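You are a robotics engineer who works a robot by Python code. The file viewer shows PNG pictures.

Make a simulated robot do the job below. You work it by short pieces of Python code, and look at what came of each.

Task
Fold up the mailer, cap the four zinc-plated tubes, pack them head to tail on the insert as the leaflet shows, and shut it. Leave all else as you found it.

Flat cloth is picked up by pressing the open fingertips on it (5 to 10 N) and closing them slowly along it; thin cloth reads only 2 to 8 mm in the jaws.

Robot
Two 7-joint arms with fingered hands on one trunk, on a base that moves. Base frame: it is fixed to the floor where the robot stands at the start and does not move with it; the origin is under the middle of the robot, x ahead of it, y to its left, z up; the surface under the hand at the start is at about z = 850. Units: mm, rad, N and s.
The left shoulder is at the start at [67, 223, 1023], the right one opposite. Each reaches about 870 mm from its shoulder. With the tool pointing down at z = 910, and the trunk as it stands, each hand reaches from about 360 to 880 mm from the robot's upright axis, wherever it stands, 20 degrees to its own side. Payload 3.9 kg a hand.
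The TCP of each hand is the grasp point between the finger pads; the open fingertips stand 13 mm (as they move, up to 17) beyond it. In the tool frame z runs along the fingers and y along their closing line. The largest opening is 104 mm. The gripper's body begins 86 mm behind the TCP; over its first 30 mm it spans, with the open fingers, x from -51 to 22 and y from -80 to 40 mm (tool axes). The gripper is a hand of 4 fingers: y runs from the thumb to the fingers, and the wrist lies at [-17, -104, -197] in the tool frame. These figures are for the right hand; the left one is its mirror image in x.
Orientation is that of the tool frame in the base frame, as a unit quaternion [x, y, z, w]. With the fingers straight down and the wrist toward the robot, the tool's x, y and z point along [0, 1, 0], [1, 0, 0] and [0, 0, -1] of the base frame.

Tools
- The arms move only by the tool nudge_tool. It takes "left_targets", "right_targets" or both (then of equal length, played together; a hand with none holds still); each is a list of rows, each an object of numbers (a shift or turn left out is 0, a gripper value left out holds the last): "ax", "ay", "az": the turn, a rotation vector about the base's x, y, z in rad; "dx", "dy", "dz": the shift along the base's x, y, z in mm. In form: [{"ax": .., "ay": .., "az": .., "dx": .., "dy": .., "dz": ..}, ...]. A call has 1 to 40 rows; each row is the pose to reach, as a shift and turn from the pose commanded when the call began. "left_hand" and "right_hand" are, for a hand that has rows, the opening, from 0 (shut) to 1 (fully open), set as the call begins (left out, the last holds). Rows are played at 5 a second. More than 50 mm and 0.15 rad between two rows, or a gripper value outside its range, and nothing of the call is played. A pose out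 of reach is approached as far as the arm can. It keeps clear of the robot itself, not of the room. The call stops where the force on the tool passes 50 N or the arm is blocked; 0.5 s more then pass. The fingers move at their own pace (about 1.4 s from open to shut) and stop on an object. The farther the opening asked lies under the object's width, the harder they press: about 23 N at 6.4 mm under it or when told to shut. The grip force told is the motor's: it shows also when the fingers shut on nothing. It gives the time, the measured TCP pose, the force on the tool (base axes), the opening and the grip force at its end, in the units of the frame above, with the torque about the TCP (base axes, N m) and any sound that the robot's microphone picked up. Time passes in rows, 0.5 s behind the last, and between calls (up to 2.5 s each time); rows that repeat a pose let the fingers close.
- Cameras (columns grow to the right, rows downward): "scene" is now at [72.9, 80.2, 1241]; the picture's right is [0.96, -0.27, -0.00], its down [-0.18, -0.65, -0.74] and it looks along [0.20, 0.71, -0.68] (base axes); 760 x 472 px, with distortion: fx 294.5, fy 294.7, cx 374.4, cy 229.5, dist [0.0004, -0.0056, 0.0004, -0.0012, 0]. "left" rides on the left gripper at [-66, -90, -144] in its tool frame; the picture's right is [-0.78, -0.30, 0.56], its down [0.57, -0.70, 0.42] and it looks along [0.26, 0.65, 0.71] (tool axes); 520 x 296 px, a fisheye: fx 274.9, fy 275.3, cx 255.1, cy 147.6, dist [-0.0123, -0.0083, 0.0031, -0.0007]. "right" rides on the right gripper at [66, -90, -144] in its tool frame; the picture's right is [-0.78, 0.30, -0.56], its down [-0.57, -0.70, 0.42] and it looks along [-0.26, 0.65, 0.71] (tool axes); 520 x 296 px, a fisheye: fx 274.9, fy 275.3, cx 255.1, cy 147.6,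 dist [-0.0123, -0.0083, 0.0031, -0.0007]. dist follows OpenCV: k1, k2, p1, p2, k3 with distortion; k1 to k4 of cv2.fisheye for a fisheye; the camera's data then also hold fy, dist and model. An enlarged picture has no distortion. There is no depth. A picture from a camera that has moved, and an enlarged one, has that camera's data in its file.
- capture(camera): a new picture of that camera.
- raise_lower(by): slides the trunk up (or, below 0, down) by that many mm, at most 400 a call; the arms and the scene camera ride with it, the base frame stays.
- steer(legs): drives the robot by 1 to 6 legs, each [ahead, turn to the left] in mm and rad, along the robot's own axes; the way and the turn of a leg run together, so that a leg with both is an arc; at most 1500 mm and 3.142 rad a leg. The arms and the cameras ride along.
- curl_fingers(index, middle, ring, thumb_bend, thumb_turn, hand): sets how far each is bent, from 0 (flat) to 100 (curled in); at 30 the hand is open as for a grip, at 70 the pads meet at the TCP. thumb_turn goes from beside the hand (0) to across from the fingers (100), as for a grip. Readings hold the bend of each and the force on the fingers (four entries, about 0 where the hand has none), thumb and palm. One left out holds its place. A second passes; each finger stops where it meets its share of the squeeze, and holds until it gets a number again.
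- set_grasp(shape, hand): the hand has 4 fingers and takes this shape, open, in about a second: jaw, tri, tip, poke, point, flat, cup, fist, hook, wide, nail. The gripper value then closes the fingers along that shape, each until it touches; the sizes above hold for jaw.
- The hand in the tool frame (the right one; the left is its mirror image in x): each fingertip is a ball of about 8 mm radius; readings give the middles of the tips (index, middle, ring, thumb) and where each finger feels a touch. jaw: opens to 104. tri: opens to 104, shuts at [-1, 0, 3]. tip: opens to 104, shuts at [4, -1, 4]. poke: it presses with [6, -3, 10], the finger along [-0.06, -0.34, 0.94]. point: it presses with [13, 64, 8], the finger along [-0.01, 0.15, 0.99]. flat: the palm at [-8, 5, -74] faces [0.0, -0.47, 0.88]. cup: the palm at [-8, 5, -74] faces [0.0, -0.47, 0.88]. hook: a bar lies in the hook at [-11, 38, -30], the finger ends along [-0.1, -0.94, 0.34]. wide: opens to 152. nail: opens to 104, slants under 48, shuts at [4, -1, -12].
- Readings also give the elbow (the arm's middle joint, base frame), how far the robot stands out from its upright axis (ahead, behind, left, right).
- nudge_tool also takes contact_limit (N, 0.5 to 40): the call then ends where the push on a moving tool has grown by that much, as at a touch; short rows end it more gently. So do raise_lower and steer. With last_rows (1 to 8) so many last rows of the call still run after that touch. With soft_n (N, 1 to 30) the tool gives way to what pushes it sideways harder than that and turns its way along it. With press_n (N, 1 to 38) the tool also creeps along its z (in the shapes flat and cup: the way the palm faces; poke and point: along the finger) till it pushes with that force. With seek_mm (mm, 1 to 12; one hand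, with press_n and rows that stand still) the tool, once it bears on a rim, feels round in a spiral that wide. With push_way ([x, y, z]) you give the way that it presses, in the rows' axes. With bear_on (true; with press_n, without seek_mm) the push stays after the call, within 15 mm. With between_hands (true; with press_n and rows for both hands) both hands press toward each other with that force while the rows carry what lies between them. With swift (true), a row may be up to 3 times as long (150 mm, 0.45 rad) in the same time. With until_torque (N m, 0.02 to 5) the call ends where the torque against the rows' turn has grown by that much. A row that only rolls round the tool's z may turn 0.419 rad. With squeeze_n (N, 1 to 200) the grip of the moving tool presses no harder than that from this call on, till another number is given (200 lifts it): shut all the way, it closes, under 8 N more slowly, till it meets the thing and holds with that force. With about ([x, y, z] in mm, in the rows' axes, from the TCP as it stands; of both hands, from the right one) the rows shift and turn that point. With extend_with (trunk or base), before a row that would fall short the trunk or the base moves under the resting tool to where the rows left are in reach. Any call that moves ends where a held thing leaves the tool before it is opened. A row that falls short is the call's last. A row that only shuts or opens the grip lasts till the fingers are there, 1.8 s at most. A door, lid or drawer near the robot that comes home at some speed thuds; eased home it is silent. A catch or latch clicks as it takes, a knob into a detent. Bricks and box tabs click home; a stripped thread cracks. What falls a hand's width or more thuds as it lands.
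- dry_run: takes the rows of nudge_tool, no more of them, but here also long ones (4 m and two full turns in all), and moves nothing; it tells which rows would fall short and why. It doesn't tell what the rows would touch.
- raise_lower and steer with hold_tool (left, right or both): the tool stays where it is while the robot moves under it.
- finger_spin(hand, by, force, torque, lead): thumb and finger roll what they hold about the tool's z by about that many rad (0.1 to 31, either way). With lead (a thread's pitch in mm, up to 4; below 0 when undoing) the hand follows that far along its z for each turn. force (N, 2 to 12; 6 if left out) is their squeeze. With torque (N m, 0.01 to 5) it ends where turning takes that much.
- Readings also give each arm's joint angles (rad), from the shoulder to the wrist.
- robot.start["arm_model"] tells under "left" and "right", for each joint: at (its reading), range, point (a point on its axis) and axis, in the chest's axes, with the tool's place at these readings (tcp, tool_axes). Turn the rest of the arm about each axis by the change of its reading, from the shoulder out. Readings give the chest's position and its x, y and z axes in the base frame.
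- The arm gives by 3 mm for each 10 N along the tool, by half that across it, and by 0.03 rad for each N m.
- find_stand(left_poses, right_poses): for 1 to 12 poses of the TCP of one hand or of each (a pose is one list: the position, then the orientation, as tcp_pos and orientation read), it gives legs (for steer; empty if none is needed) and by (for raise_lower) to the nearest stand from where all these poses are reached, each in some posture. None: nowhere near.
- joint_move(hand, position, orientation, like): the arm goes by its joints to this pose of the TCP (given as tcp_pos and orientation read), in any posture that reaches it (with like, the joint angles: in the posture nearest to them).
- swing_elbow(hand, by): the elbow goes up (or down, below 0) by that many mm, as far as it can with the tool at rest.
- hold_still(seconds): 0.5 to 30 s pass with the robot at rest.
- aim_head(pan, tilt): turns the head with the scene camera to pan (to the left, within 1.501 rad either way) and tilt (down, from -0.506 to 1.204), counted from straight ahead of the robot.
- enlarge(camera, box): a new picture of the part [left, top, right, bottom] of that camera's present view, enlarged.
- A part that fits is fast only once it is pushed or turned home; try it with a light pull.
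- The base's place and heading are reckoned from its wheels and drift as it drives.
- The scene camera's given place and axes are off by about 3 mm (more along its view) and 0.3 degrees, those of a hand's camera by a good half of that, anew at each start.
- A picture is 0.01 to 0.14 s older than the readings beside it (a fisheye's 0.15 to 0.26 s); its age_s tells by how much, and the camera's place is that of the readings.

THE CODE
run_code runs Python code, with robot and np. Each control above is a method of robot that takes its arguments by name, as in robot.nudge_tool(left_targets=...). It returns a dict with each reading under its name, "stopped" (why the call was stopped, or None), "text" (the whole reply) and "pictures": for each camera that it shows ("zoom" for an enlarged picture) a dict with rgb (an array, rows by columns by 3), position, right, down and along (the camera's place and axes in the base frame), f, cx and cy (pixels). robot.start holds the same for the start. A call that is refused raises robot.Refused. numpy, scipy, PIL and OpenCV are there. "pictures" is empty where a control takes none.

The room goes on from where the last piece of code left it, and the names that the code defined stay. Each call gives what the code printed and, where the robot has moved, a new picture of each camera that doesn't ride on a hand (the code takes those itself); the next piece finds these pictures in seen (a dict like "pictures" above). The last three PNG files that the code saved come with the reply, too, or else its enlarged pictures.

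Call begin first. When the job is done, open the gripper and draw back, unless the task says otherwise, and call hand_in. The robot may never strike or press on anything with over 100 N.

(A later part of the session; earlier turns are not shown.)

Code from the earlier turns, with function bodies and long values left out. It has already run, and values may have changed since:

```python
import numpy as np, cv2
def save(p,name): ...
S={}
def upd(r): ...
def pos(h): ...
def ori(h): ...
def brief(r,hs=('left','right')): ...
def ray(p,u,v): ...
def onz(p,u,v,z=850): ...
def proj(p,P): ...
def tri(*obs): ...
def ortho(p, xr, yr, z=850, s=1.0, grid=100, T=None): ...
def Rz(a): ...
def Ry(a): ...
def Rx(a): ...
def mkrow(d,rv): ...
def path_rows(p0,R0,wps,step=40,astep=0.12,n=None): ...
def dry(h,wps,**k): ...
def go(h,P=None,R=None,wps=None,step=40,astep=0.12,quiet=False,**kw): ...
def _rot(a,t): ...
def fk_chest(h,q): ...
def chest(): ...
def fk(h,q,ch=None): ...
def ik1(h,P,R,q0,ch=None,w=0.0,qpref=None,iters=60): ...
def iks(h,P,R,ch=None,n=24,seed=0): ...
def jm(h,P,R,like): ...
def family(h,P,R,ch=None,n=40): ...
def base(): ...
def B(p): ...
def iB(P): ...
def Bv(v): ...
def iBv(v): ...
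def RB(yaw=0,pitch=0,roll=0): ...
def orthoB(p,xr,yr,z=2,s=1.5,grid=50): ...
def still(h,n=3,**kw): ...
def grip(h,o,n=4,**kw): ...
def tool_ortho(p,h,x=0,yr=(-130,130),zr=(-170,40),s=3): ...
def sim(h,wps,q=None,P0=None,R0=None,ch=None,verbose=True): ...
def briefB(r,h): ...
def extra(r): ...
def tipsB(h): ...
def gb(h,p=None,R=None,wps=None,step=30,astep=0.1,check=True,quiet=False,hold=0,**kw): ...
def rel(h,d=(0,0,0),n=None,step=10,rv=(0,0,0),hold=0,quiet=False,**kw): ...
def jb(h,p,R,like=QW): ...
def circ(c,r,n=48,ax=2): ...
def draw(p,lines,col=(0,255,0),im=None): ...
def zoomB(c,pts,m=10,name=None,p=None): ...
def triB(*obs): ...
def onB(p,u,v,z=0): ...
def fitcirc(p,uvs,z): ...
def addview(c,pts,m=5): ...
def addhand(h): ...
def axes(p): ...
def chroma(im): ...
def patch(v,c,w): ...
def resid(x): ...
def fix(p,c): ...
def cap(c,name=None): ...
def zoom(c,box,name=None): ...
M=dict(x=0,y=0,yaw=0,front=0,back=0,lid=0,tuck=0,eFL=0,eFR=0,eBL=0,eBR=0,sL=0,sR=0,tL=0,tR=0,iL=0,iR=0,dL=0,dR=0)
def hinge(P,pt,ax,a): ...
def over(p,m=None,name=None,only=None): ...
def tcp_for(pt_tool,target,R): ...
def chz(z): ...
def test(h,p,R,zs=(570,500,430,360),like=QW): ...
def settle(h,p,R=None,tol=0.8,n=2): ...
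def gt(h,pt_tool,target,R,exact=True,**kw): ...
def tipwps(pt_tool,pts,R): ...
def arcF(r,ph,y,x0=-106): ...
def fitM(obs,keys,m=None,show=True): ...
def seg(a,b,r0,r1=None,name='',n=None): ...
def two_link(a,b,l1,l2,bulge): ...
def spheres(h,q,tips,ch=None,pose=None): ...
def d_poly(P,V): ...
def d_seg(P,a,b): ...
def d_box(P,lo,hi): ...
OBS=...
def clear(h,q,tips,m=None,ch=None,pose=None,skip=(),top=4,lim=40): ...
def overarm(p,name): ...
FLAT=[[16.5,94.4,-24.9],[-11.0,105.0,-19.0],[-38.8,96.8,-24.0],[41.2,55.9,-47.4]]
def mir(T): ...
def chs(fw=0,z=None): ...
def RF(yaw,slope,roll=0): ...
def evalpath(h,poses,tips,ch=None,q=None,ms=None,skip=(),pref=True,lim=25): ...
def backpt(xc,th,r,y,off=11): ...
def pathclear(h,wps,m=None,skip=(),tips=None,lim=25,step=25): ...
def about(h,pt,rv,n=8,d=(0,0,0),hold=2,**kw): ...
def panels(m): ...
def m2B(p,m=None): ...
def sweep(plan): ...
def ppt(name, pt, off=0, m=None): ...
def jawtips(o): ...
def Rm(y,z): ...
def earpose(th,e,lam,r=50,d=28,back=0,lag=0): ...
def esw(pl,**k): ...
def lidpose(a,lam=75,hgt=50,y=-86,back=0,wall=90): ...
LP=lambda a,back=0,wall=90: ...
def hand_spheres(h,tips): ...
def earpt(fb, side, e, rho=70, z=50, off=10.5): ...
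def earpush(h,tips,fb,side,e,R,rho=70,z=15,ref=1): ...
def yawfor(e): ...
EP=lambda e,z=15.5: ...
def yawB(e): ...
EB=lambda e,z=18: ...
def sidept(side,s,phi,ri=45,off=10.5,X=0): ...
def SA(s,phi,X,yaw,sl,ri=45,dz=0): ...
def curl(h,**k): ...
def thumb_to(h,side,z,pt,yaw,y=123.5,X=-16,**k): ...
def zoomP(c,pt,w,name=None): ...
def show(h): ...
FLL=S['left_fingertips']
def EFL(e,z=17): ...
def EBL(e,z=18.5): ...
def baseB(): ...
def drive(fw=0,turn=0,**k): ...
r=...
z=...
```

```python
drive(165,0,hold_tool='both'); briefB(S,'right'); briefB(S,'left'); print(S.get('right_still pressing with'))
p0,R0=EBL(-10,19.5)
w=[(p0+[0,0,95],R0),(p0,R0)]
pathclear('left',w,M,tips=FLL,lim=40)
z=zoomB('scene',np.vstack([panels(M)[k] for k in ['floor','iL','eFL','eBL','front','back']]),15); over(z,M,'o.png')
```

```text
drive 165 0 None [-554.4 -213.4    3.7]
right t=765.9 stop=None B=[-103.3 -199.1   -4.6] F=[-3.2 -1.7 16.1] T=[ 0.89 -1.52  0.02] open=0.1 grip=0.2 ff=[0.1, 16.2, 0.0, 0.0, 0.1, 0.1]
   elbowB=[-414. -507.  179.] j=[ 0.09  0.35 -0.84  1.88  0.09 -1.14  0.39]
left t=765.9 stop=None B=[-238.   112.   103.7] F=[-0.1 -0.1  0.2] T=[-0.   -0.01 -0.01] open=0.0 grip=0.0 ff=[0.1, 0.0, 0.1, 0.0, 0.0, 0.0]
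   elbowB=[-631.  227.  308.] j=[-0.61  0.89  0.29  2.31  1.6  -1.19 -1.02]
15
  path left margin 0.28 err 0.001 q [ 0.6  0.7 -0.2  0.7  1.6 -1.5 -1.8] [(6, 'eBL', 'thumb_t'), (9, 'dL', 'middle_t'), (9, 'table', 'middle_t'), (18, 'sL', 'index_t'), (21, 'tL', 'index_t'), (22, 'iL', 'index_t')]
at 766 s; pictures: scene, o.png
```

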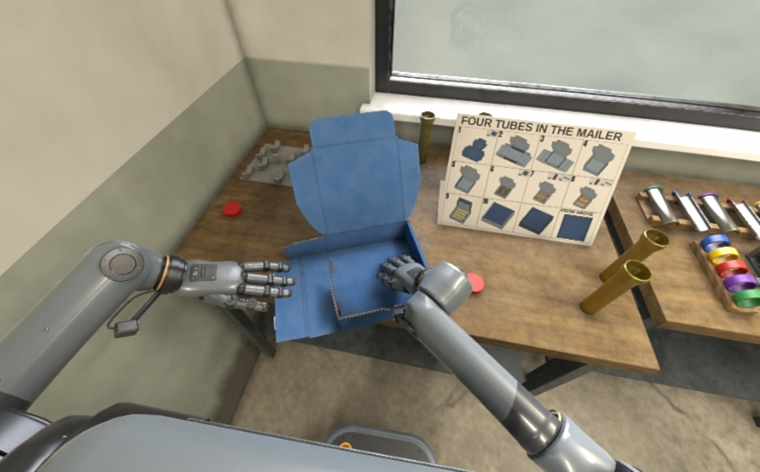

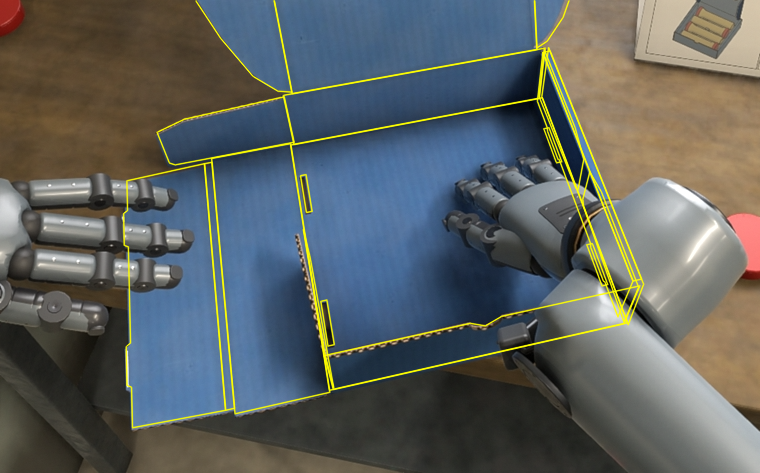

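```python
Q=Rz(M['yaw'])
w=[(p0+Q.apply([3,12,95]),R0),(p0+Q.apply([5,6,40]),R0),(p0+Q.apply([3,0,2]),R0)]
b=pathclear('left',w,M,tips=FLL,lim=40)
if min(v[0] for v in b.values())>=6:
    gb('left',wps=w,check=False,contact_limit=4,hold=1); show('left')
    z=zoomB('scene',np.vstack([panels(M)[k] for k in ['floor','iL','eFL','eBL','front','back','dL']]),15); over(z,M,'o.png')
```

```text
path left margin 0.29 err 0.001 q [ 0.6  0.7 -0.2  0.7  1.6 -1.5 -1.8] [(8, 'eBL', 'thumb_t'), (11, 'table', 'middle_t'), (15, 'wallL', 'w7'), (19, 'dL', 'middle_t'), (22, 'sL', 'index_t'), (25, 'iL', 'index_t')]
left t=779.6 stop=None B=[-22.7 192.5 -23.1] F=[ 0.2 -0.5  0. ] T=[ 0.05 -0.    0.  ] open=0.0 grip=0.1 ff=[0.0, 0.1, 0.0, 0.0, 0.0, 0.1]
   elbowB=[-322.  180.  286.] j=[ 0.58  0.68 -0.21  0.72  1.6  -1.49 -1.79]
[1.0, 1.0, 1.0, 70.0, 1.0] [[137.7 185.1  15.8]
 [162.1 170.1  11.8]
 [190.4 170.4  19.8]
 [122.1 231.2  33.7]]
at 780 s; pictures: scene, o.png
```

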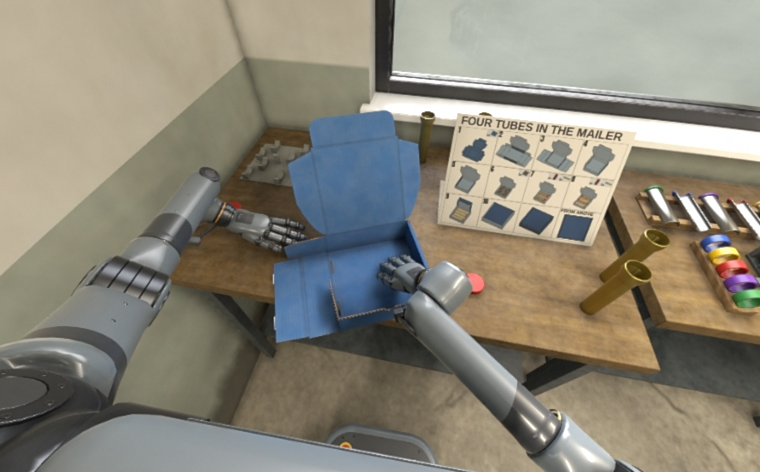

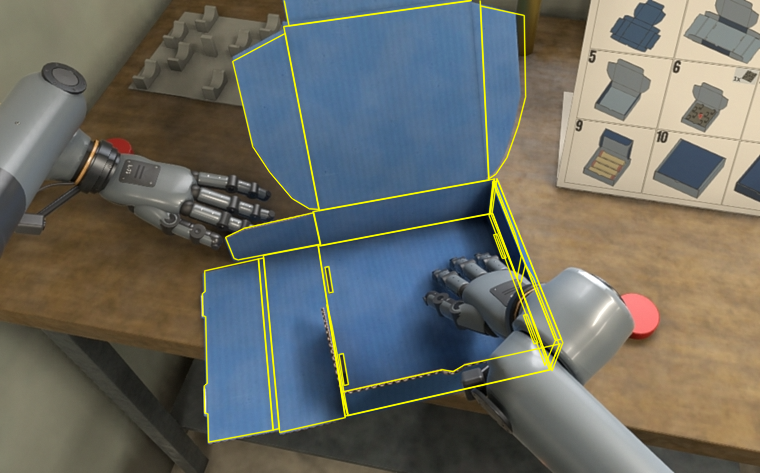

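```python
r=gb('left',wps=[EBL(e,23) for e in [5,20,35,50,70]],step=12,astep=0.08,contact_limit=6,check=False); show('left'); briefB(S,'right')
z=zoomB('scene',np.vstack([panels(M)[k] for k in ['floor','iL','eFL','eBL','front','back']]),15); over(z,dict(M,eBL=70),'o.png')
```

```text
left t=784.6 stop=None B=[-101.6  119.1  -20.9] F=[-0.3  2.1  0.2] T=[-0.01  0.01  0.01] open=96.0 grip=0.0 ff=[0.1, 0.9, 0.1, 0.0, 0.1, 0.1]
   elbowB=[-470.  208.  241.] j=[ 0.02  0.76 -0.14  1.56  1.6  -1.22 -1.36]
[0.0, 1.0, 1.0, 70.0, 1.0] [[ 46.8 146.5  24. ]
 [ 75.  137.1  15.4]
 [103.  141.9  23.1]
 [ 26.3 191.7  37. ]]
right t=784.6 stop=None B=[-102.  -198.9   -4.8] F=[-0.   1.1 14.3] T=[ 0.77 -1.44  0.03] open=0.1 grip=0.1 ff=[0.1, 15.3, 0.0, 0.0, 0.0, 0.0]
   elbowB=[-413. -507.  179.] j=[ 0.1   0.35 -0.84  1.88  0.09 -1.14  0.39]
at 785 s; pictures: scene, o.png
```

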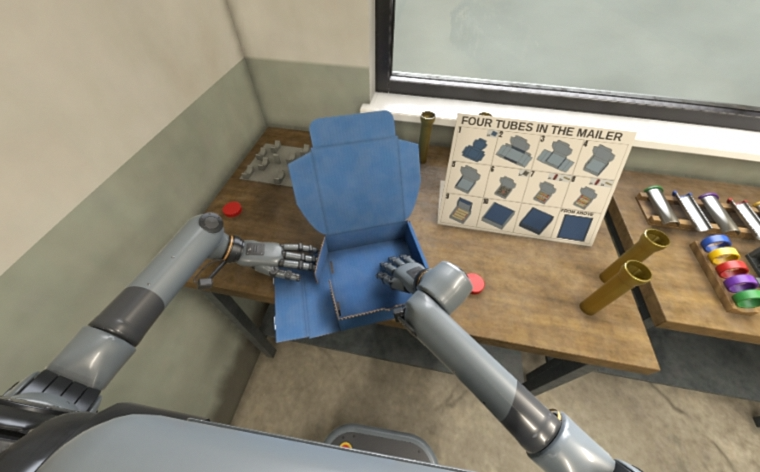

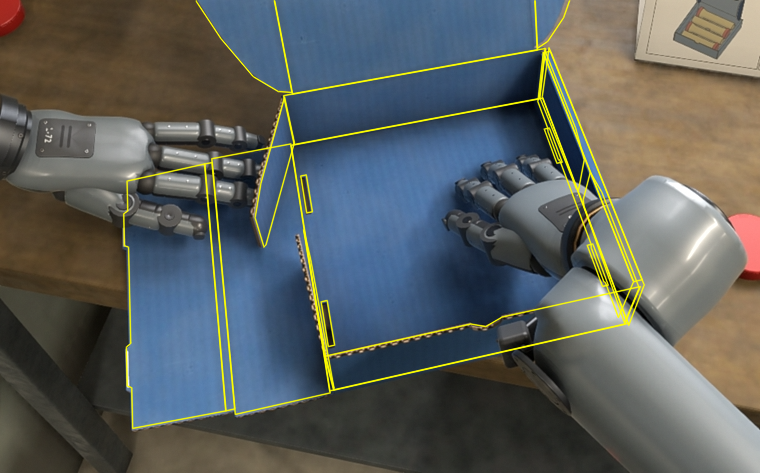

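```python
r=gb('left',wps=[EBL(e,21) for e in [85,100,115,130]],step=8,astep=0.06,contact_limit=7,check=False,hold=2); show('left')
ZB=lambda: zoomB('scene',np.vstack([panels(M)[k] for k in ['floor','iL','eFL','eBL','front','back']]),15)
z=ZB(); over(z,dict(M,eBL=130),'o.png')
if not r['stopped']:
    r=gb('left',wps=[EBL(e,23) for e in [110,90]]+[(EBL(90,23)[0]+Rz(M['yaw']).apply([0,35,10]),EBL(90)[1])],step=16,astep=0.1,check=False,hold=2)
    z=ZB(); over(z,dict(M,eBL=90),'o2.png')
```

```text
left t=788.5 stop=None B=[-120.1   51.9  -20.4] F=[-2.3  1.8 -0.2] T=[-0.1  -0.06  0.07] open=0.0 grip=0.1 ff=[0.1, 0.2, 3.6, 0.0, 0.2, 0.0]
   elbowB=[-555.  178.  224.] j=[-0.26  0.64 -0.2   1.94  1.12 -0.83 -0.79]
[0.0, 0.0, 1.0, 70.0, 1.0] [[ 37.8  91.   23.8]
 [ 68.8  90.3  20.6]
 [ 89.3 109.5  20.9]
 [  0.7 124.1  36.7]]
left t=790.8 stop=None B=[-129.7  129.4  -11.1] F=[-0.3  0.4  0.4] T=[0.02 0.01 0.02] open=0.0 grip=0.1 ff=[0.0, 0.0, 0.1, 0.0, 0.0, 0.1]
   elbowB=[-511.  218.  250.] j=[-0.13  0.8  -0.08  1.71  1.59 -1.13 -1.27]
at 791 s; pictures: scene, o.png, o2.png
```

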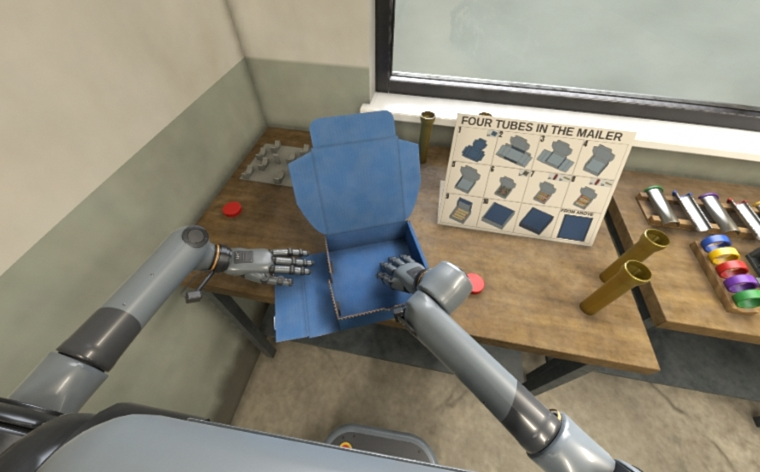

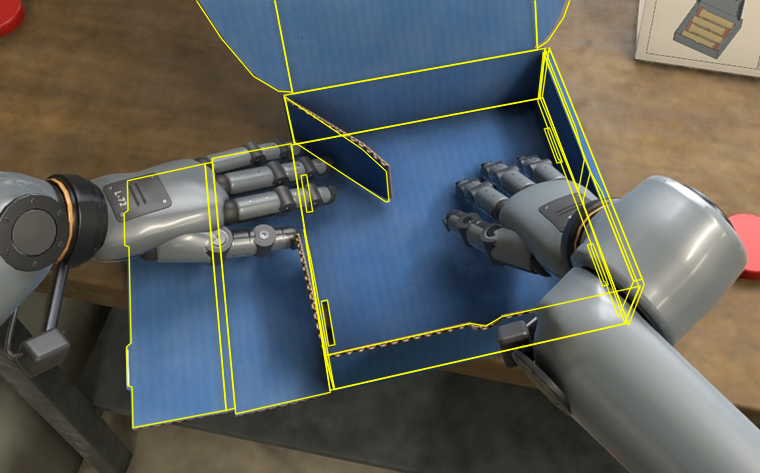

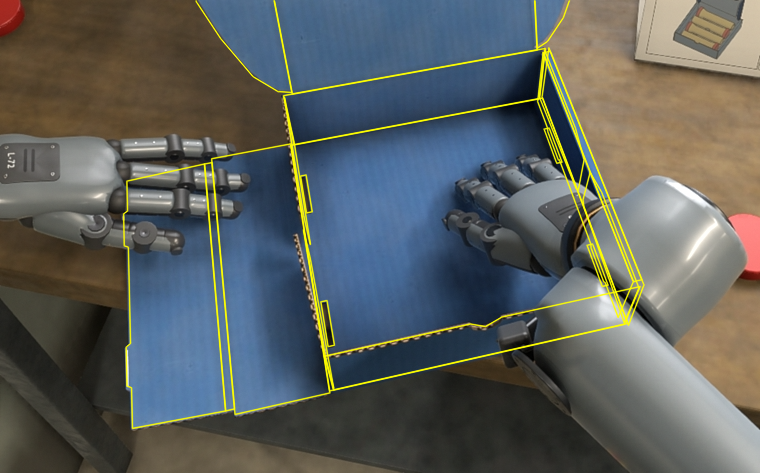

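```python
M['eFL']=87;M['eBL']=87.5
import linecache
fn=SA.__code__.co_filename; print(fn, thumb_to.__code__.co_filename, EFL.__code__.co_filename, ZB.__code__.co_filename)
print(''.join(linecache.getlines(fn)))
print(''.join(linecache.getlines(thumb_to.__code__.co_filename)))
```

```text
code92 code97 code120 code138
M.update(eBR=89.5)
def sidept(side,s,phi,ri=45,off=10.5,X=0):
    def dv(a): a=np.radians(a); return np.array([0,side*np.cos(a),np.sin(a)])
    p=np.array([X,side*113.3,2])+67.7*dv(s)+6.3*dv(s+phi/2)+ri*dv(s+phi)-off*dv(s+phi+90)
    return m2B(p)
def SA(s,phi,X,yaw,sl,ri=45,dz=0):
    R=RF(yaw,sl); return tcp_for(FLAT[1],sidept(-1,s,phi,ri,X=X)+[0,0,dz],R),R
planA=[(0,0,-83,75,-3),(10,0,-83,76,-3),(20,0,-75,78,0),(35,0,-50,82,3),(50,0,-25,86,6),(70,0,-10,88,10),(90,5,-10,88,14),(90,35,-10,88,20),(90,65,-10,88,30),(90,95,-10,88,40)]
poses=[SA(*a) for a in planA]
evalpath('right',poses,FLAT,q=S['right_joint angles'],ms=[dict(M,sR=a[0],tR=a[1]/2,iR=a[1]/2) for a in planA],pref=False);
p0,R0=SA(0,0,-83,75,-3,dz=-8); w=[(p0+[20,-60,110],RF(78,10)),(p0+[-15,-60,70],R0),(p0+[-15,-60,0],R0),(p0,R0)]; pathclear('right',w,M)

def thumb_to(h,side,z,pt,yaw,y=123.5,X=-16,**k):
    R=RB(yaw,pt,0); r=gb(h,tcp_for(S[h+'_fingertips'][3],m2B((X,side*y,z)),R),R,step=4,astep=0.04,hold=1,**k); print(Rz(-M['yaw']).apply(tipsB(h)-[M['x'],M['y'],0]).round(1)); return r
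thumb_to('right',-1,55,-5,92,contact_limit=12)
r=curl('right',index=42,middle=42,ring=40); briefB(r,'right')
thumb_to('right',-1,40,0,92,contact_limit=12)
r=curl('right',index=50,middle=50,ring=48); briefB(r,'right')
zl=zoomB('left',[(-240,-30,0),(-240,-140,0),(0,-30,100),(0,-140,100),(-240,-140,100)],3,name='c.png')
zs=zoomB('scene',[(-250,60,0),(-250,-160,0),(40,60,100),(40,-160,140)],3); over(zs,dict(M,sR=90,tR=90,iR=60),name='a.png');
at 791 s; pictures: none, as the robot has not moved
```

```python
def SAL(s,phi,X,yaw,sl,ri=45,dz=0):
    R=RF(M['yaw']-yaw,sl); return tcp_for(FLL[1],sidept(1,s,phi,ri,X=X)+[0,0,dz],R),R
planA=[(0,0,-62,74,-3,25,-5),(8,0,-62,75,-3,25),(16,0,-58,77,-2,25),(26,0,-45,80,0,25),(38,0,-30,84,2,25),(50,0,-18,86,5,28),(65,0,-10,88,9,30),(78,0,-8,88,12,35),(90,4,-8,88,14,40),(90,40,-8,88,25,48),(90,80,-8,88,42,48),(90,100,-8,88,52,48)]
poses=[SAL(*a) for a in planA]
ex=[(m2B((-8,95,30)),RB(M['yaw']-90,0,0)),(m2B((-8,108,12)),RB(M['yaw']-90,4,0)),(m2B((-8,108,14)),RB(M['yaw']-90,-20,0))]
for fw in (-100,-160):
    print(fw)
    qs=evalpath('left',poses,FLL,chs(fw),q=S['left_joint angles'],ms=[dict(M,sL=a[0],tL=a[1]/2,iL=a[1]/2) for a in planA],pref=False,skip=('iL',));
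    evalpath('left',ex,mir(jawtips(30)) if False else FLL,chs(fw),q=qs[-1],pref=False);
```

```text
-100
0 e 0.001 mg 0.86 1 [-0.3  0.5  0.1  1.5  1.9 -1.1 -1.8] el [-665.  145.  209.] [(19, 'tL', 'middle_t'), (22, 'table', 'ring_t'), (25, 'sL', 'middle_t')]
1 e 0.0 mg 0.84 1 [-0.3  0.5  0.1  1.5  1.9 -1.1 -1.7] el [-671.  152.  214.] [(17, 'tL', 'middle_t'), (22, 'table', 'ring_t'), (23, 'sL', 'middle_t')]
2 e 0.0 mg 0.85 1 [-0.3  0.6  0.1  1.6  1.9 -1.1 -1.7] el [-668.  162.  219.] [(17, 'tL', 'middle_t'), (22, 'table', 'ring_t'), (23, 'sL', 'middle_t')]
3 e 0.0 mg 0.9 1 [-0.3  0.6  0.1  1.6  1.9 -1.1 -1.6] el [-653.  177.  226.] [(17, 'tL', 'middle_t'), (23, 'sL', 'middle_t')]
4 e 0.0 mg 0.86 6 [-0.2  0.7  0.   1.6  1.9 -1.1 -1.5] el [-630.  191.  233.] [(17, 'tL', 'middle_t'), (23, 'sL', 'middle_t')]
5 e 0.0 mg 0.86 6 [-0.1  0.8  0.   1.6  1.8 -1.1 -1.4] el [-617.  203.  243.] [(20, 'tL', 'middle_t')]
6 e 0.0 mg 0.81 4 [-0.1  0.8 -0.   1.7  1.8 -1.1 -1.3] el [-601.  215.  253.] [(22, 'tL', 'middle_t')]
7 e 0.0 mg 0.72 4 [-0.   0.8 -0.1  1.8  1.7 -1.1 -1.2] el [-595.  221.  260.] []
8 e 0.0 mg 0.66 4 [-0.   0.9 -0.1  1.8  1.6 -1.1 -1. ] el [-584.  223.  263.] []
9 e 0.0 mg 0.56 4 [ 0.1  0.9 -0.3  2.   1.4 -1.1 -0.7] el [-552.  235.  282.] []
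10 e 0.0 mg 0.56 4 [ 0.4  0.9 -0.5  1.9  1.2 -1.3 -0.4] el [-494.  230.  298.] []
11 e 0.0 mg 0.58 6 [ 0.5  0.9 -0.7  1.9  1.1 -1.4 -0.3] el [-460.  216.  303.] []
0 e 0.0 mg 0.82 4 [ 0.4  0.7 -0.6  1.7  1.2 -1.  -0.6] el [-471.  186.  262.] []
1 e 0.0 mg 0.85 4 [ 0.4  0.7 -0.7  1.7  1.2 -1.1 -0.6] el [-469.  185.  262.] [(16, 'table', 'middle_t')]
2 e 0.0 mg 0.91 4 [ 0.3  0.7 -0.5  1.6  1.6 -0.9 -1.1] el [-511.  191.  247.] []
-160
0 e 0.0 mg 0.91 2 [-0.1  0.5  0.   1.3  1.9 -1.1 -1.7] el [-669.  145.  202.] [(19, 'tL', 'middle_t'), (22, 'table', 'ring_t'), (25, 'sL', 'middle_t')]
1 e 0.0 mg 0.94 2 [-0.1  0.5  0.1  1.4  1.9 -1.1 -1.7] el [-675.  151.  206.] [(17, 'tL', 'middle_t'), (22, 'table', 'ring_t'), (23, 'sL', 'middle_t')]
2 e 0.0 mg 0.93 6 [-0.1  0.6  0.   1.4  1.9 -1.1 -1.6] el [-671.  160.  212.] [(17, 'tL', 'middle_t'), (22, 'table', 'ring_t'), (23, 'sL', 'middle_t')]
3 e 0.0 mg 0.89 6 [-0.1  0.6  0.   1.4  1.8 -1.1 -1.6] el [-655.  173.  220.] [(17, 'tL', 'middle_t'), (23, 'sL', 'middle_t')]
4 e 0.0 mg 0.84 6 [ 0.   0.7 -0.   1.4  1.8 -1.2 -1.5] el [-630.  183.  229.] [(17, 'tL', 'middle_t'), (23, 'sL', 'middle_t')]
5 e 0.0 mg 0.82 6 [ 0.1  0.7 -0.   1.4  1.8 -1.2 -1.4] el [-615.  192.  239.] [(20, 'tL', 'middle_t')]
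6 e 0.0 mg 0.82 6 [ 0.1  0.8 -0.1  1.5  1.7 -1.2 -1.3] el [-600.  200.  250.] [(22, 'tL', 'middle_t')]
7 e 0.0 mg 0.85 6 [ 0.2  0.8 -0.1  1.6  1.7 -1.2 -1.2] el [-594.  205.  256.] []
8 e 0.0 mg 0.87 6 [ 0.2  0.8 -0.2  1.6  1.6 -1.1 -1.1] el [-585.  205.  259.] []
9 e 0.0 mg 0.8 4 [ 0.3  0.8 -0.3  1.7  1.4 -1.2 -0.8] el [-557.  211.  277.] []
10 e 0.0 mg 0.69 6 [ 0.5  0.8 -0.6  1.7  1.2 -1.3 -0.5] el [-506.  199.  298.] []
11 e 0.0 mg 0.57 6 [ 0.7  0.8 -0.7  1.6  1.1 -1.4 -0.5] el [-477.  183.  307.] []
0 e 0.0 mg 0.93 6 [ 0.6  0.6 -0.6  1.4  1.3 -1.1 -0.8] el [-481.  149.  270.] []
1 e 0.0 mg 0.92 6 [ 0.6  0.6 -0.7  1.4  1.2 -1.1 -0.8] el [-480.  147.  270.] [(16, 'table', 'middle_t')]
2 e 0.0 mg 1.01 2 [ 0.4  0.6 -0.4  1.3  1.6 -1.  -1.2] el [-515.  155.  250.] []
at 791 s; pictures: none, as the robot has not moved
```

```python
rel('left',Rz(M['yaw']).apply([0,30,0])+[0,0,80],step=30,quiet=True)
drive(-100,0,hold_tool='right'); briefB(S,'right')
r=still('right',6,press_n=17,push_way=[0,0,-1],bear_on=True); briefB(r,'right')
z=ZB(); over(z,M,'o.png')
p0,R0=SAL(0,0,-62,74,-3,25,dz=-8); Q=Rz(M['yaw'])
w=[(p0+Q.apply([-15,75,90]),R0),(p0+Q.apply([-15,75,0]),R0),(p0,R0)]; b=pathclear('left',w,M,tips=FLL,lim=40)
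print(Q.inv().apply(w[1][0]+iBv(R0.apply(FLL))-[M['x'],M['y'],0]).round(1), Q.inv().apply(panels(M)['iL']-[M['x'],M['y'],0]).round())
```

```text
drive -100 0 None [-648.2 -224.3    3.6]
right t=795.1 stop=None B=[ -99.5 -198.7   -3.1] F=[-1.9 -0.5 13.7] T=[ 0.77 -1.4   0.08] open=0.1 grip=0.1 ff=[0.1, 14.6, 0.1, 0.0, 0.0, 0.0]
   elbowB=[-432. -481.  196.] j=[ 0.35  0.27 -0.75  1.57  0.27 -1.08  0.3 ]
right t=796.8 stop=None B=[ -98.5 -198.9   -5.7] F=[-4.1 -2.3 16.3] T=[ 0.86 -1.53  0.06] open=0.1 grip=0.2 ff=[0.0, 16.0, 0.1, 0.0, 0.0, 0.0]
   elbowB=[-434. -481.  200.] j=[ 0.35  0.27 -0.75  1.57  0.26 -1.07  0.3 ]
  path left margin 0.65 err 0.0 q [-0.3  0.5  0.1  1.5  1.9 -1.1 -1.8] [(-6, 'iL', 'index'), (21, 'tL', 'middle_t'), (22, 'table', 'ring_t'), (26, 'sL', 'middle_t'), (35, 'wallL', 'w7')]
[[-107.7  290.9  -19.2]
 [ -77.   287.3  -16.5]
 [ -52.8  305.   -18.4]
 [-142.7  327.4  -21.7]] [[-107.  187.    2.]
 [-105.  252.    2.]
 [ -75.  252.    2.]
 [ -73.  255.    2.]
 [ -43.  255.    2.]
 [ -41.  252.    2.]
 [  41.  252.    2.]
 [  43.  255.    2.]
 [  73.  255.    2.]
 [  75.  252.    2.]
 [ 105.  252.    2.]
 [ 107.  187.    2.]]
at 797 s; pictures: scene, o.png
```

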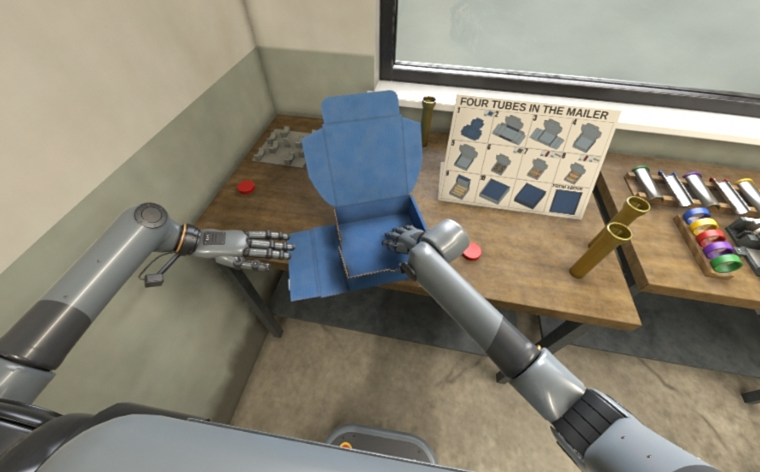

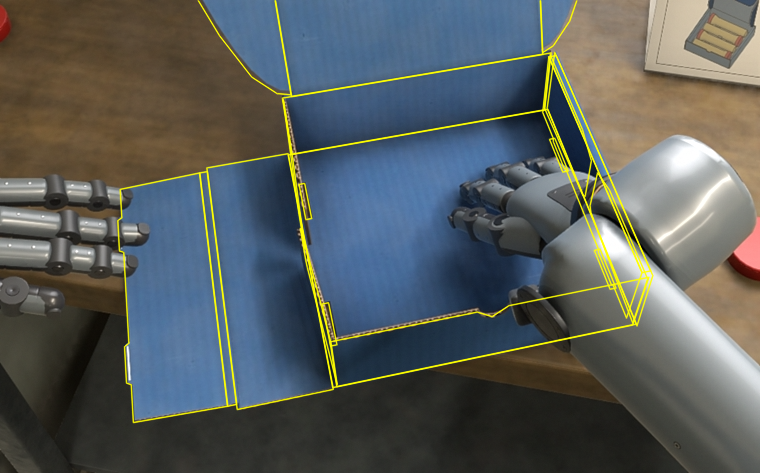

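```python
p0,R0=SAL(0,0,-62,74,-3,40,dz=-13)
w=[(p0+Q.apply([-15,60,95]),R0),(p0+Q.apply([-15,60,0]),R0),(p0,R0)]; b=pathclear('left',w,M,tips=FLL,lim=40)
gb('left',wps=w,step=18,contact_limit=4,hold=1); show('left')
z=ZB(); over(z,M,'o.png')
```

```text
path left margin 0.65 err 0.0 q [-0.3  0.5  0.1  1.4  1.9 -1.1 -1.8] [(5, 'iL', 'index_t'), (28, 'table', 'ring_t'), (35, 'wallL', 'w7'), (36, 'tL', 'middle_t')]
left t=808.0 stop=None B=[-278.1  109.1  -93.3] F=[0.3 0.  0.3] T=[-0.   -0.02 -0.01] open=0.0 grip=0.0 ff=[0.0, 0.0, 0.0, 0.0, 0.0, 0.0]
   elbowB=[-659.  140.  203.] j=[-0.29  0.47  0.14  1.44  1.86 -1.13 -1.77]
[0.0, 0.0, 0.0, 70.0, 1.0] [[ -92.8  229.7  -20.5]
 [ -62.1  227.1  -22.2]
 [ -37.8  244.1  -21. ]
 [-127.8  267.1  -23.7]]
at 808 s; pictures: scene, o.png
```

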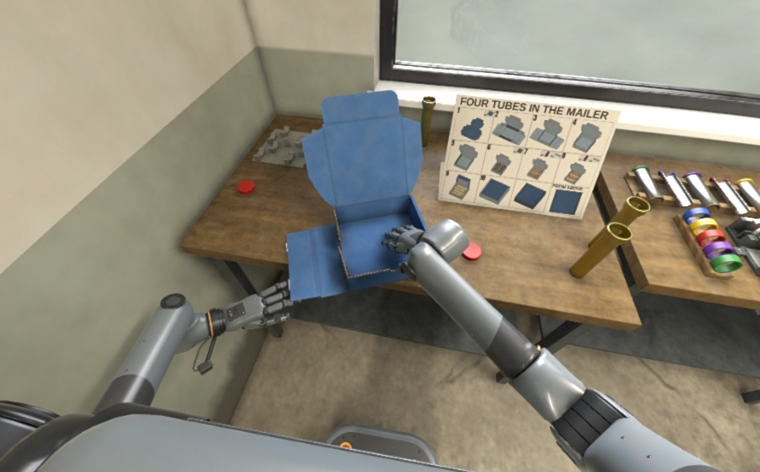

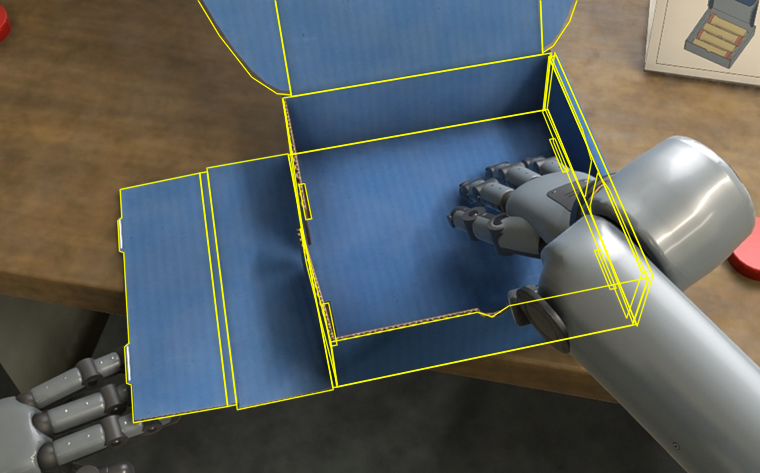

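```python
planA=[(0,0,-62,74,-3,25,-8),(8,0,-62,75,-3,25),(16,0,-58,77,-2,25),(26,0,-45,80,0,25),(38,0,-30,84,2,25)]
r=gb('left',wps=[SAL(*a) for a in planA],step=8,astep=0.06,hold=2); briefB(r,'right')
ZS=lambda: zoomB('scene',[m2B((-130,230,0)),m2B((130,230,0)),m2B((-130,-60,0)),m2B((130,-60,0)),m2B((130,115,150))],3)
z=ZS(); over(z,dict(M,sL=38),'o.png')
planA=[(50,0,-18,86,5,28),(65,0,-10,88,9,30),(78,0,-8,88,12,35),(90,4,-8,88,14,40)]
r=gb('left',wps=[SAL(*a) for a in planA],step=8,astep=0.06,hold=2,contact_limit=10); briefB(r,'right'); show('left')
z=ZS(); over(z,dict(M,sL=90,tL=2,iL=2),'o2.png'); cap('right','c.png');
```

```text
left t=812.1 stop=None B=[-231.3  111.7  -16. ] F=[-1.2  0.4 -1.6] T=[ 0.08  0.01 -0.05] open=0.0 grip=0.0 ff=[0.0, 2.1, 0.0, 0.1, 0.0, 0.0]
   elbowB=[-628.  181.  224.] j=[-0.19  0.64  0.08  1.6   1.8  -1.18 -1.52]
right t=812.1 stop=None B=[ -97.8 -197.6   -4.2] F=[-2.2 -0.6 15.4] T=[ 0.87 -1.52  0.02] open=0.1 grip=0.1 ff=[0.0, 16.0, 0.0, 0.0, 0.0, 0.0]
   elbowB=[-434. -481.  200.] j=[ 0.35  0.27 -0.75  1.57  0.26 -1.07  0.3 ]
left t=817.7 stop=None B=[-176.6   63.9   70.2] F=[-0.9  1.4 -0.9] T=[-0.1  -0.05 -0.02] open=0.0 grip=0.1 ff=[0.0, 1.1, 0.0, 0.1, 0.0, 0.0]
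   elbowB=[-585.  212.  251.] j=[-0.03  0.8  -0.08  1.86  1.56 -1.14 -1.02]
right t=817.7 stop=None B=[ -98.  -197.8   -3.9] F=[-1.6 -0.6 16.1] T=[ 0.86 -1.56  0.01] open=0.1 grip=0.2 ff=[0.0, 16.1, 0.0, 0.0, 0.0, 0.0]
   elbowB=[-435. -478.  196.] j=[ 0.35  0.27 -0.75  1.57  0.26 -1.07  0.3 ]
[0.0, 0.0, 0.0, 70.0, 1.0] [[-35.1 129.4 120.8]
 [ -5.9 119.4 121.5]
 [ 21.7 130.7 119.6]
 [-60.3 172.9 131. ]]
at 818 s; pictures: scene, o.png, o2.png, c.png
```

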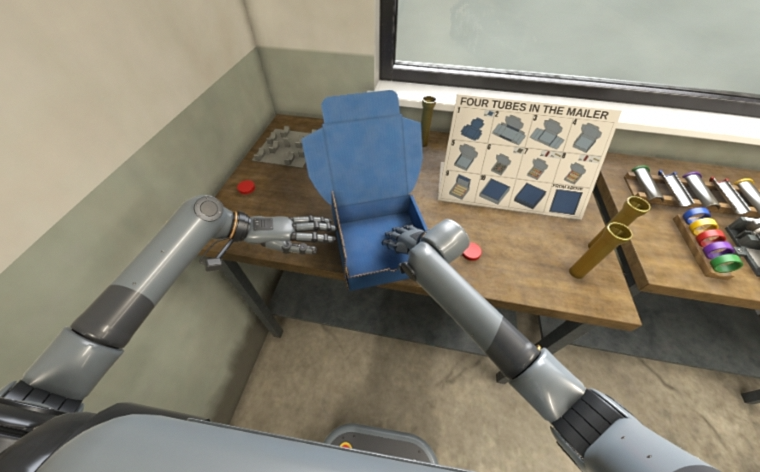

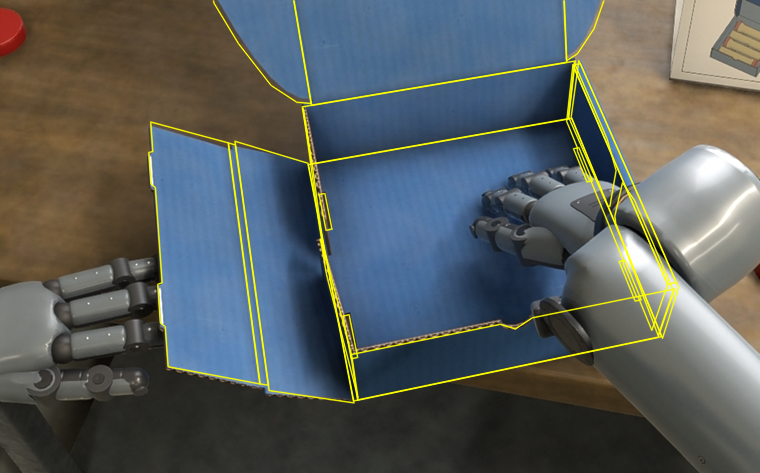

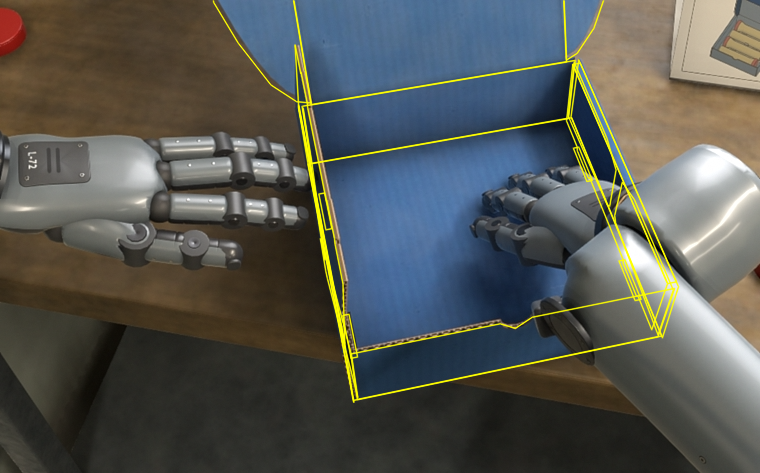

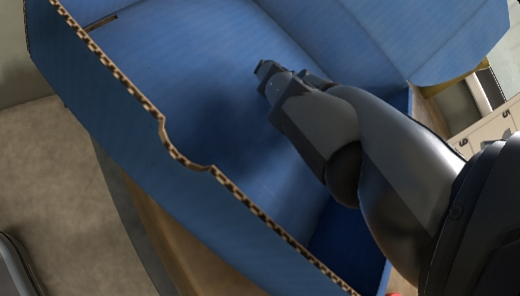

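```python
planA=[(90,20,-8,88,18,46),(90,40,-8,88,25,48),(90,60,-8,88,33,48)]
r=gb('left',wps=[SAL(*a) for a in planA],step=6,astep=0.06,hold=2,contact_limit=12); briefB(r,'right')
z=ZS(); over(z,dict(M,sL=90,tL=30,iL=30),'o.png')
planA=[(90,80,-8,88,42,48),(90,100,-8,88,52,48)]
if not r['stopped']:
    r=gb('left',wps=[SAL(*a) for a in planA],step=6,astep=0.06,hold=2,contact_limit=12); briefB(r,'right'); show('left')
    z=ZS(); over(z,dict(M,sL=90,tL=50,iL=50),'o2.png')
```

```text
left t=820.4 stop=None B=[-163.6   34.1   93.6] F=[-1.6  2.5  1.7] T=[-0.23 -0.12  0.03] open=0.0 grip=0.0 ff=[0.0, 3.0, 0.1, 0.1, 0.0, 0.0]
   elbowB=[-529.  222.  272.] j=[ 0.18  0.87 -0.32  1.98  1.23 -1.25 -0.61]
right t=820.4 stop=None B=[ -97.6 -197.5   -3.9] F=[-0.  -0.1 15.8] T=[ 0.83 -1.5  -0.04] open=0.1 grip=0.0 ff=[0.0, 15.9, 0.1, 0.0, 0.1, 0.1]
   elbowB=[-434. -481.  196.] j=[ 0.35  0.27 -0.75  1.57  0.26 -1.07  0.3 ]
left t=822.5 stop=None B=[-154.4   15.6   97. ] F=[-1.   1.3  3.1] T=[-0.23 -0.14 -0.02] open=0.0 grip=0.1 ff=[0.0, 2.6, 0.0, 0.0, 0.1, 0.0]
   elbowB=[-460.  204.  280.] j=[ 0.45  0.82 -0.58  1.9   1.05 -1.5  -0.38]
right t=822.5 stop=None B=[ -97.9 -197.9   -3.7] F=[-2.8 -1.4 16.3] T=[ 0.87 -1.56 -0.04] open=0.1 grip=0.1 ff=[0.1, 16.5, 0.0, 0.0, 0.0, 0.2]
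   elbowB=[-435. -481.  195.] j=[ 0.35  0.27 -0.75  1.57  0.26 -1.07  0.3 ]
[0.0, 0.0, 0.0, 70.0, 1.0] [[-36.2  63.4  84.2]
 [ -7.7  58.1  75. ]
 [ 20.6  65.   82.7]
 [-60.5  91.5 119.6]]
at 823 s; pictures: scene, o.png, o2.png
```

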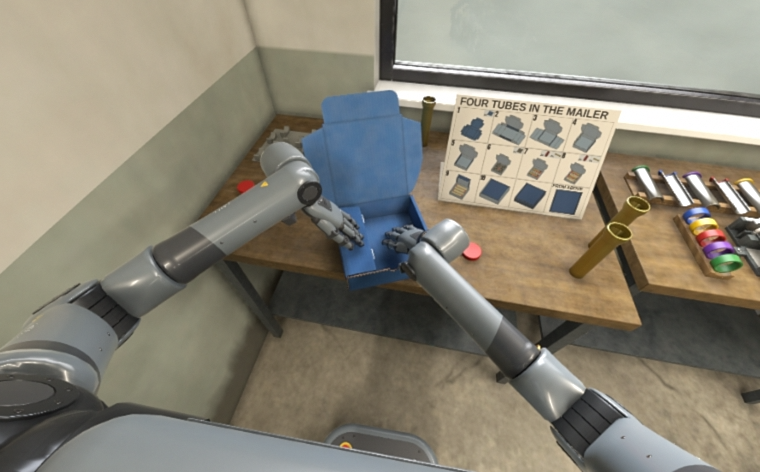

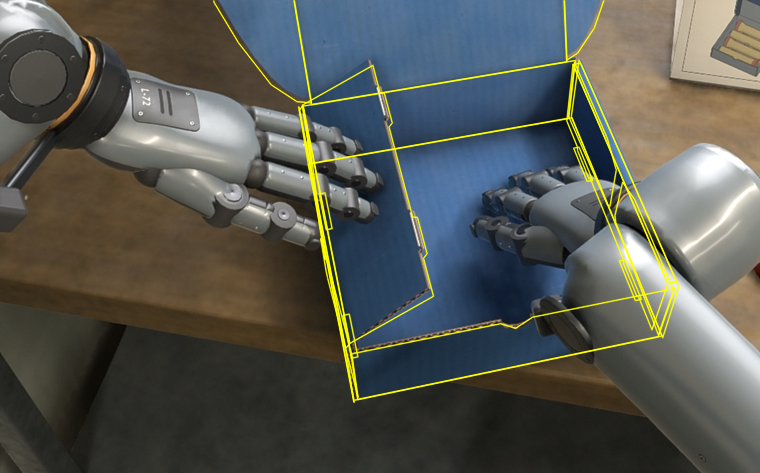

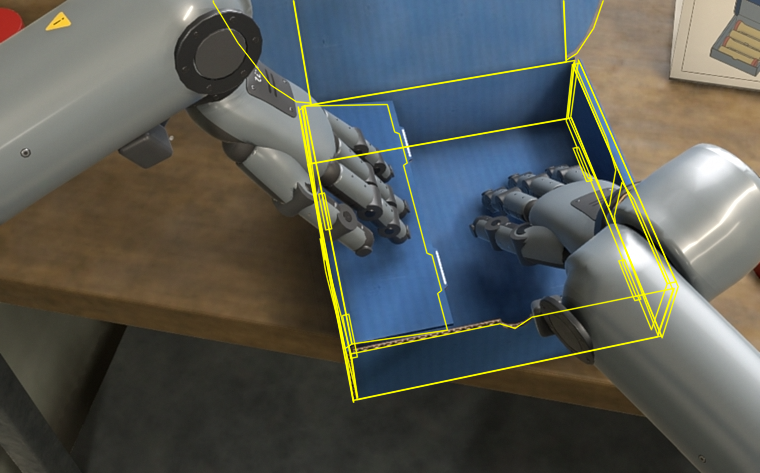

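```python
h='left'; YL=M['yaw']-90
r=curl(h,thumb_turn=100,thumb_bend=70); r=upd(robot.hold_still(seconds=1)); print(S[h+'_fingertips'],S[h+'_bend']); show(h)
tg=m2B((-8,60,76))
for b,pt in[(7,16),(14,9),(21,2),(28,-5),(35,-12)]:
    r=curl(h,index=b,middle=b,ring=b); R=RB(YL,pt,0); T=S[h+'_fingertips']
    print(b,iBv(S[h+'_ft_force']).round(1)); show(h)
    gb(h,tcp_for(T[1],tg,R),R,step=6,astep=0.06,quiet=True)
briefB(S,h); show(h)
z=ZS(); over(z,dict(M,sL=90,tL=50,iL=50),'o2.png')
```

```text
[[-17.7, 96.0, -24.6], [11.2, 106.0, -18.7], [39.1, 96.7, -23.6], [-60.4, 11.3, -21.4]] [0.0, 0.0, 0.0, 89.0, 43.0]
[0.0, 0.0, 0.0, 89.0, 43.0] [[-37.1  64.8  83.7]
 [ -8.1  58.7  74.2]
 [ 19.6  66.4  82. ]
 [-82.2 143.1 112.6]]
7 [ 0.6 -1.1  2.9]
[3.0, 0.0, 8.0, 39.0, 71.0] [[-33.6  70.2  81.7]
 [ -5.8  51.9  80.9]
 [ 20.7  75.6  79.1]
 [-57.6 167.3 105.3]]
14 [ 1.9 -3.2  4.6]
[8.0, 5.0, 11.0, 69.0, 100.0] [[-36.7  82.   70.5]
 [-11.3  69.6  68.3]
 [ 15.   83.5  70.3]
 [-22.5 173.8  80.9]]
21 [ 1.6 -3.2  5.7]
[18.0, 11.0, 18.0, 39.0, 100.0] [[-31.3  85.2  72.3]
 [ -6.5  70.8  70.6]
 [ 18.4  85.9  72. ]
 [-18.  171.1  77.4]]
28 [ 2.2 -4.   4.8]
[25.0, 19.0, 29.0, 72.0, 100.0] [[-33.6  84.3  69.7]
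 [ -9.9  73.4  69.5]
 [ 14.3  88.2  71.3]
 [-20.4 159.2  70.2]]
35 [ 0.1 -2.2  2.7]
[29.0, 26.0, 35.0, 72.0, 100.0] [[-30.3  75.9  71.2]
 [ -6.5  72.3  67.7]
 [ 17.   85.2  71.2]
 [-18.8 144.2  65.5]]
left t=841.2 stop=None B=[-136.   -15.7   66.3] F=[-0.5  0.4  0.6] T=[-0.07 -0.08 -0.02] open=53.9 grip=0.7 ff=[0.0, 1.1, 0.0, 0.0, 0.0, 0.0]
   elbowB=[-523.  192.  246.] j=[ 0.18  0.74 -0.33  1.83  1.36 -1.09 -0.83]
[29.0, 28.0, 35.0, 72.0, 100.0] [[-31.6  64.9  78.4]
 [ -7.4  63.5  73.3]
 [ 14.8  71.8  77.3]
 [-19.4 131.7  63.9]]
at 841 s; pictures: scene, o2.png
```

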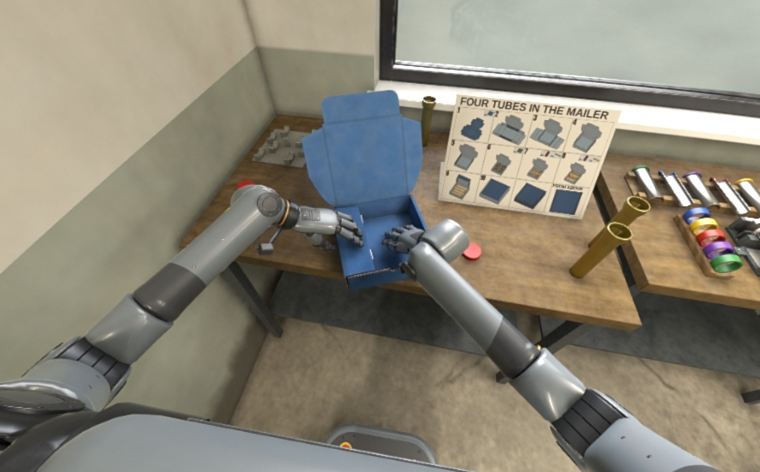

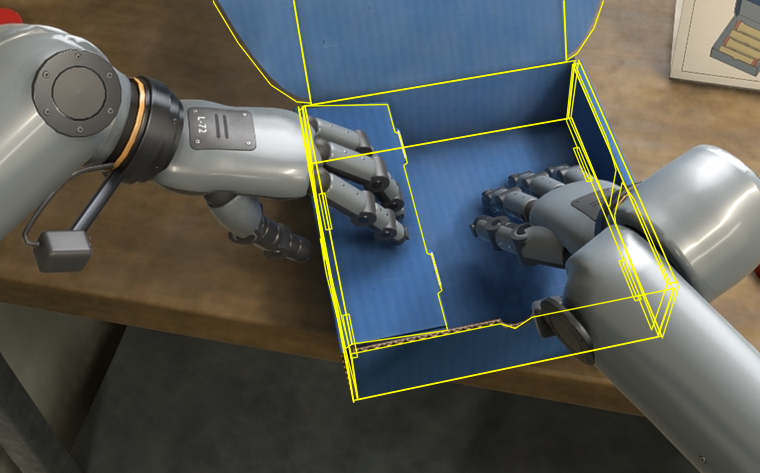

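```python
thumb_to(h,1,55,-5,YL,X=-18,contact_limit=12)
r=curl(h,index=42,middle=42,ring=40); briefB(r,h)
thumb_to(h,1,40,0,YL,X=-18,contact_limit=12)
r=curl(h,index=50,middle=50,ring=48); briefB(r,h); show(h)
z=ZS(); over(z,dict(M,sL=90,tL=90,iL=60),'o2.png'); cap('right','c.png');
```

```text
left t=842.8 stop=None B=[-131.8  -22.    58.2] F=[-0.5 -0.6  1.8] T=[-0.1  -0.06 -0.01] open=53.9 grip=1.2 ff=[0.1, 1.6, 0.0, 0.0, 0.1, 0.0]
   elbowB=[-503.  192.  247.] j=[ 0.25  0.73 -0.42  1.83  1.24 -1.12 -0.71]
[[-30.1  56.3  62.7]
 [ -5.8  55.8  57.8]
 [ 16.3  63.7  63. ]
 [-18.3 124.5  56.5]]
left t=844.6 stop=None B=[-129.5  -22.8   58.4] F=[ 0.5 -0.7  2.2] T=[-0.14 -0.02 -0.06] open=43.6 grip=2.0 ff=[1.0, 1.5, 0.0, 0.0, 1.8, 0.0]
   elbowB=[-502.  191.  250.] j=[ 0.25  0.73 -0.42  1.83  1.24 -1.12 -0.71]
left t=846.4 stop=None B=[-132.7  -20.2   43.8] F=[0.3 0.3 6. ] T=[-0.18 -0.14  0.  ] open=40.3 grip=2.7 ff=[1.6, 1.3, 1.3, 0.0, 1.7, 0.1]
   elbowB=[-496.  189.  245.] j=[ 0.28  0.72 -0.48  1.8   1.16 -1.14 -0.66]
[[-29.5  68.9  40. ]
 [ -6.   66.8  37.7]
 [ 17.   73.4  44.1]
 [-17.7 122.7  43.6]]
left t=848.2 stop=None B=[-133.6  -23.2   40.7] F=[ 3.2 -3.   1.3] T=[-0.05 -0.05  0.01] open=38.8 grip=2.0 ff=[1.0, 1.3, 1.6, 0.1, 0.1, 0.1]
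   elbowB=[-495.  185.  245.] j=[ 0.29  0.72 -0.48  1.8   1.16 -1.14 -0.66]
[40.0, 38.0, 43.0, 71.0, 100.0] [[-30.   71.5  36.3]
 [ -8.1  70.6  34.3]
 [ 13.8  74.9  39.4]
 [-19.9 123.9  39.5]]
at 848 s; pictures: scene, o2.png, c.png
```

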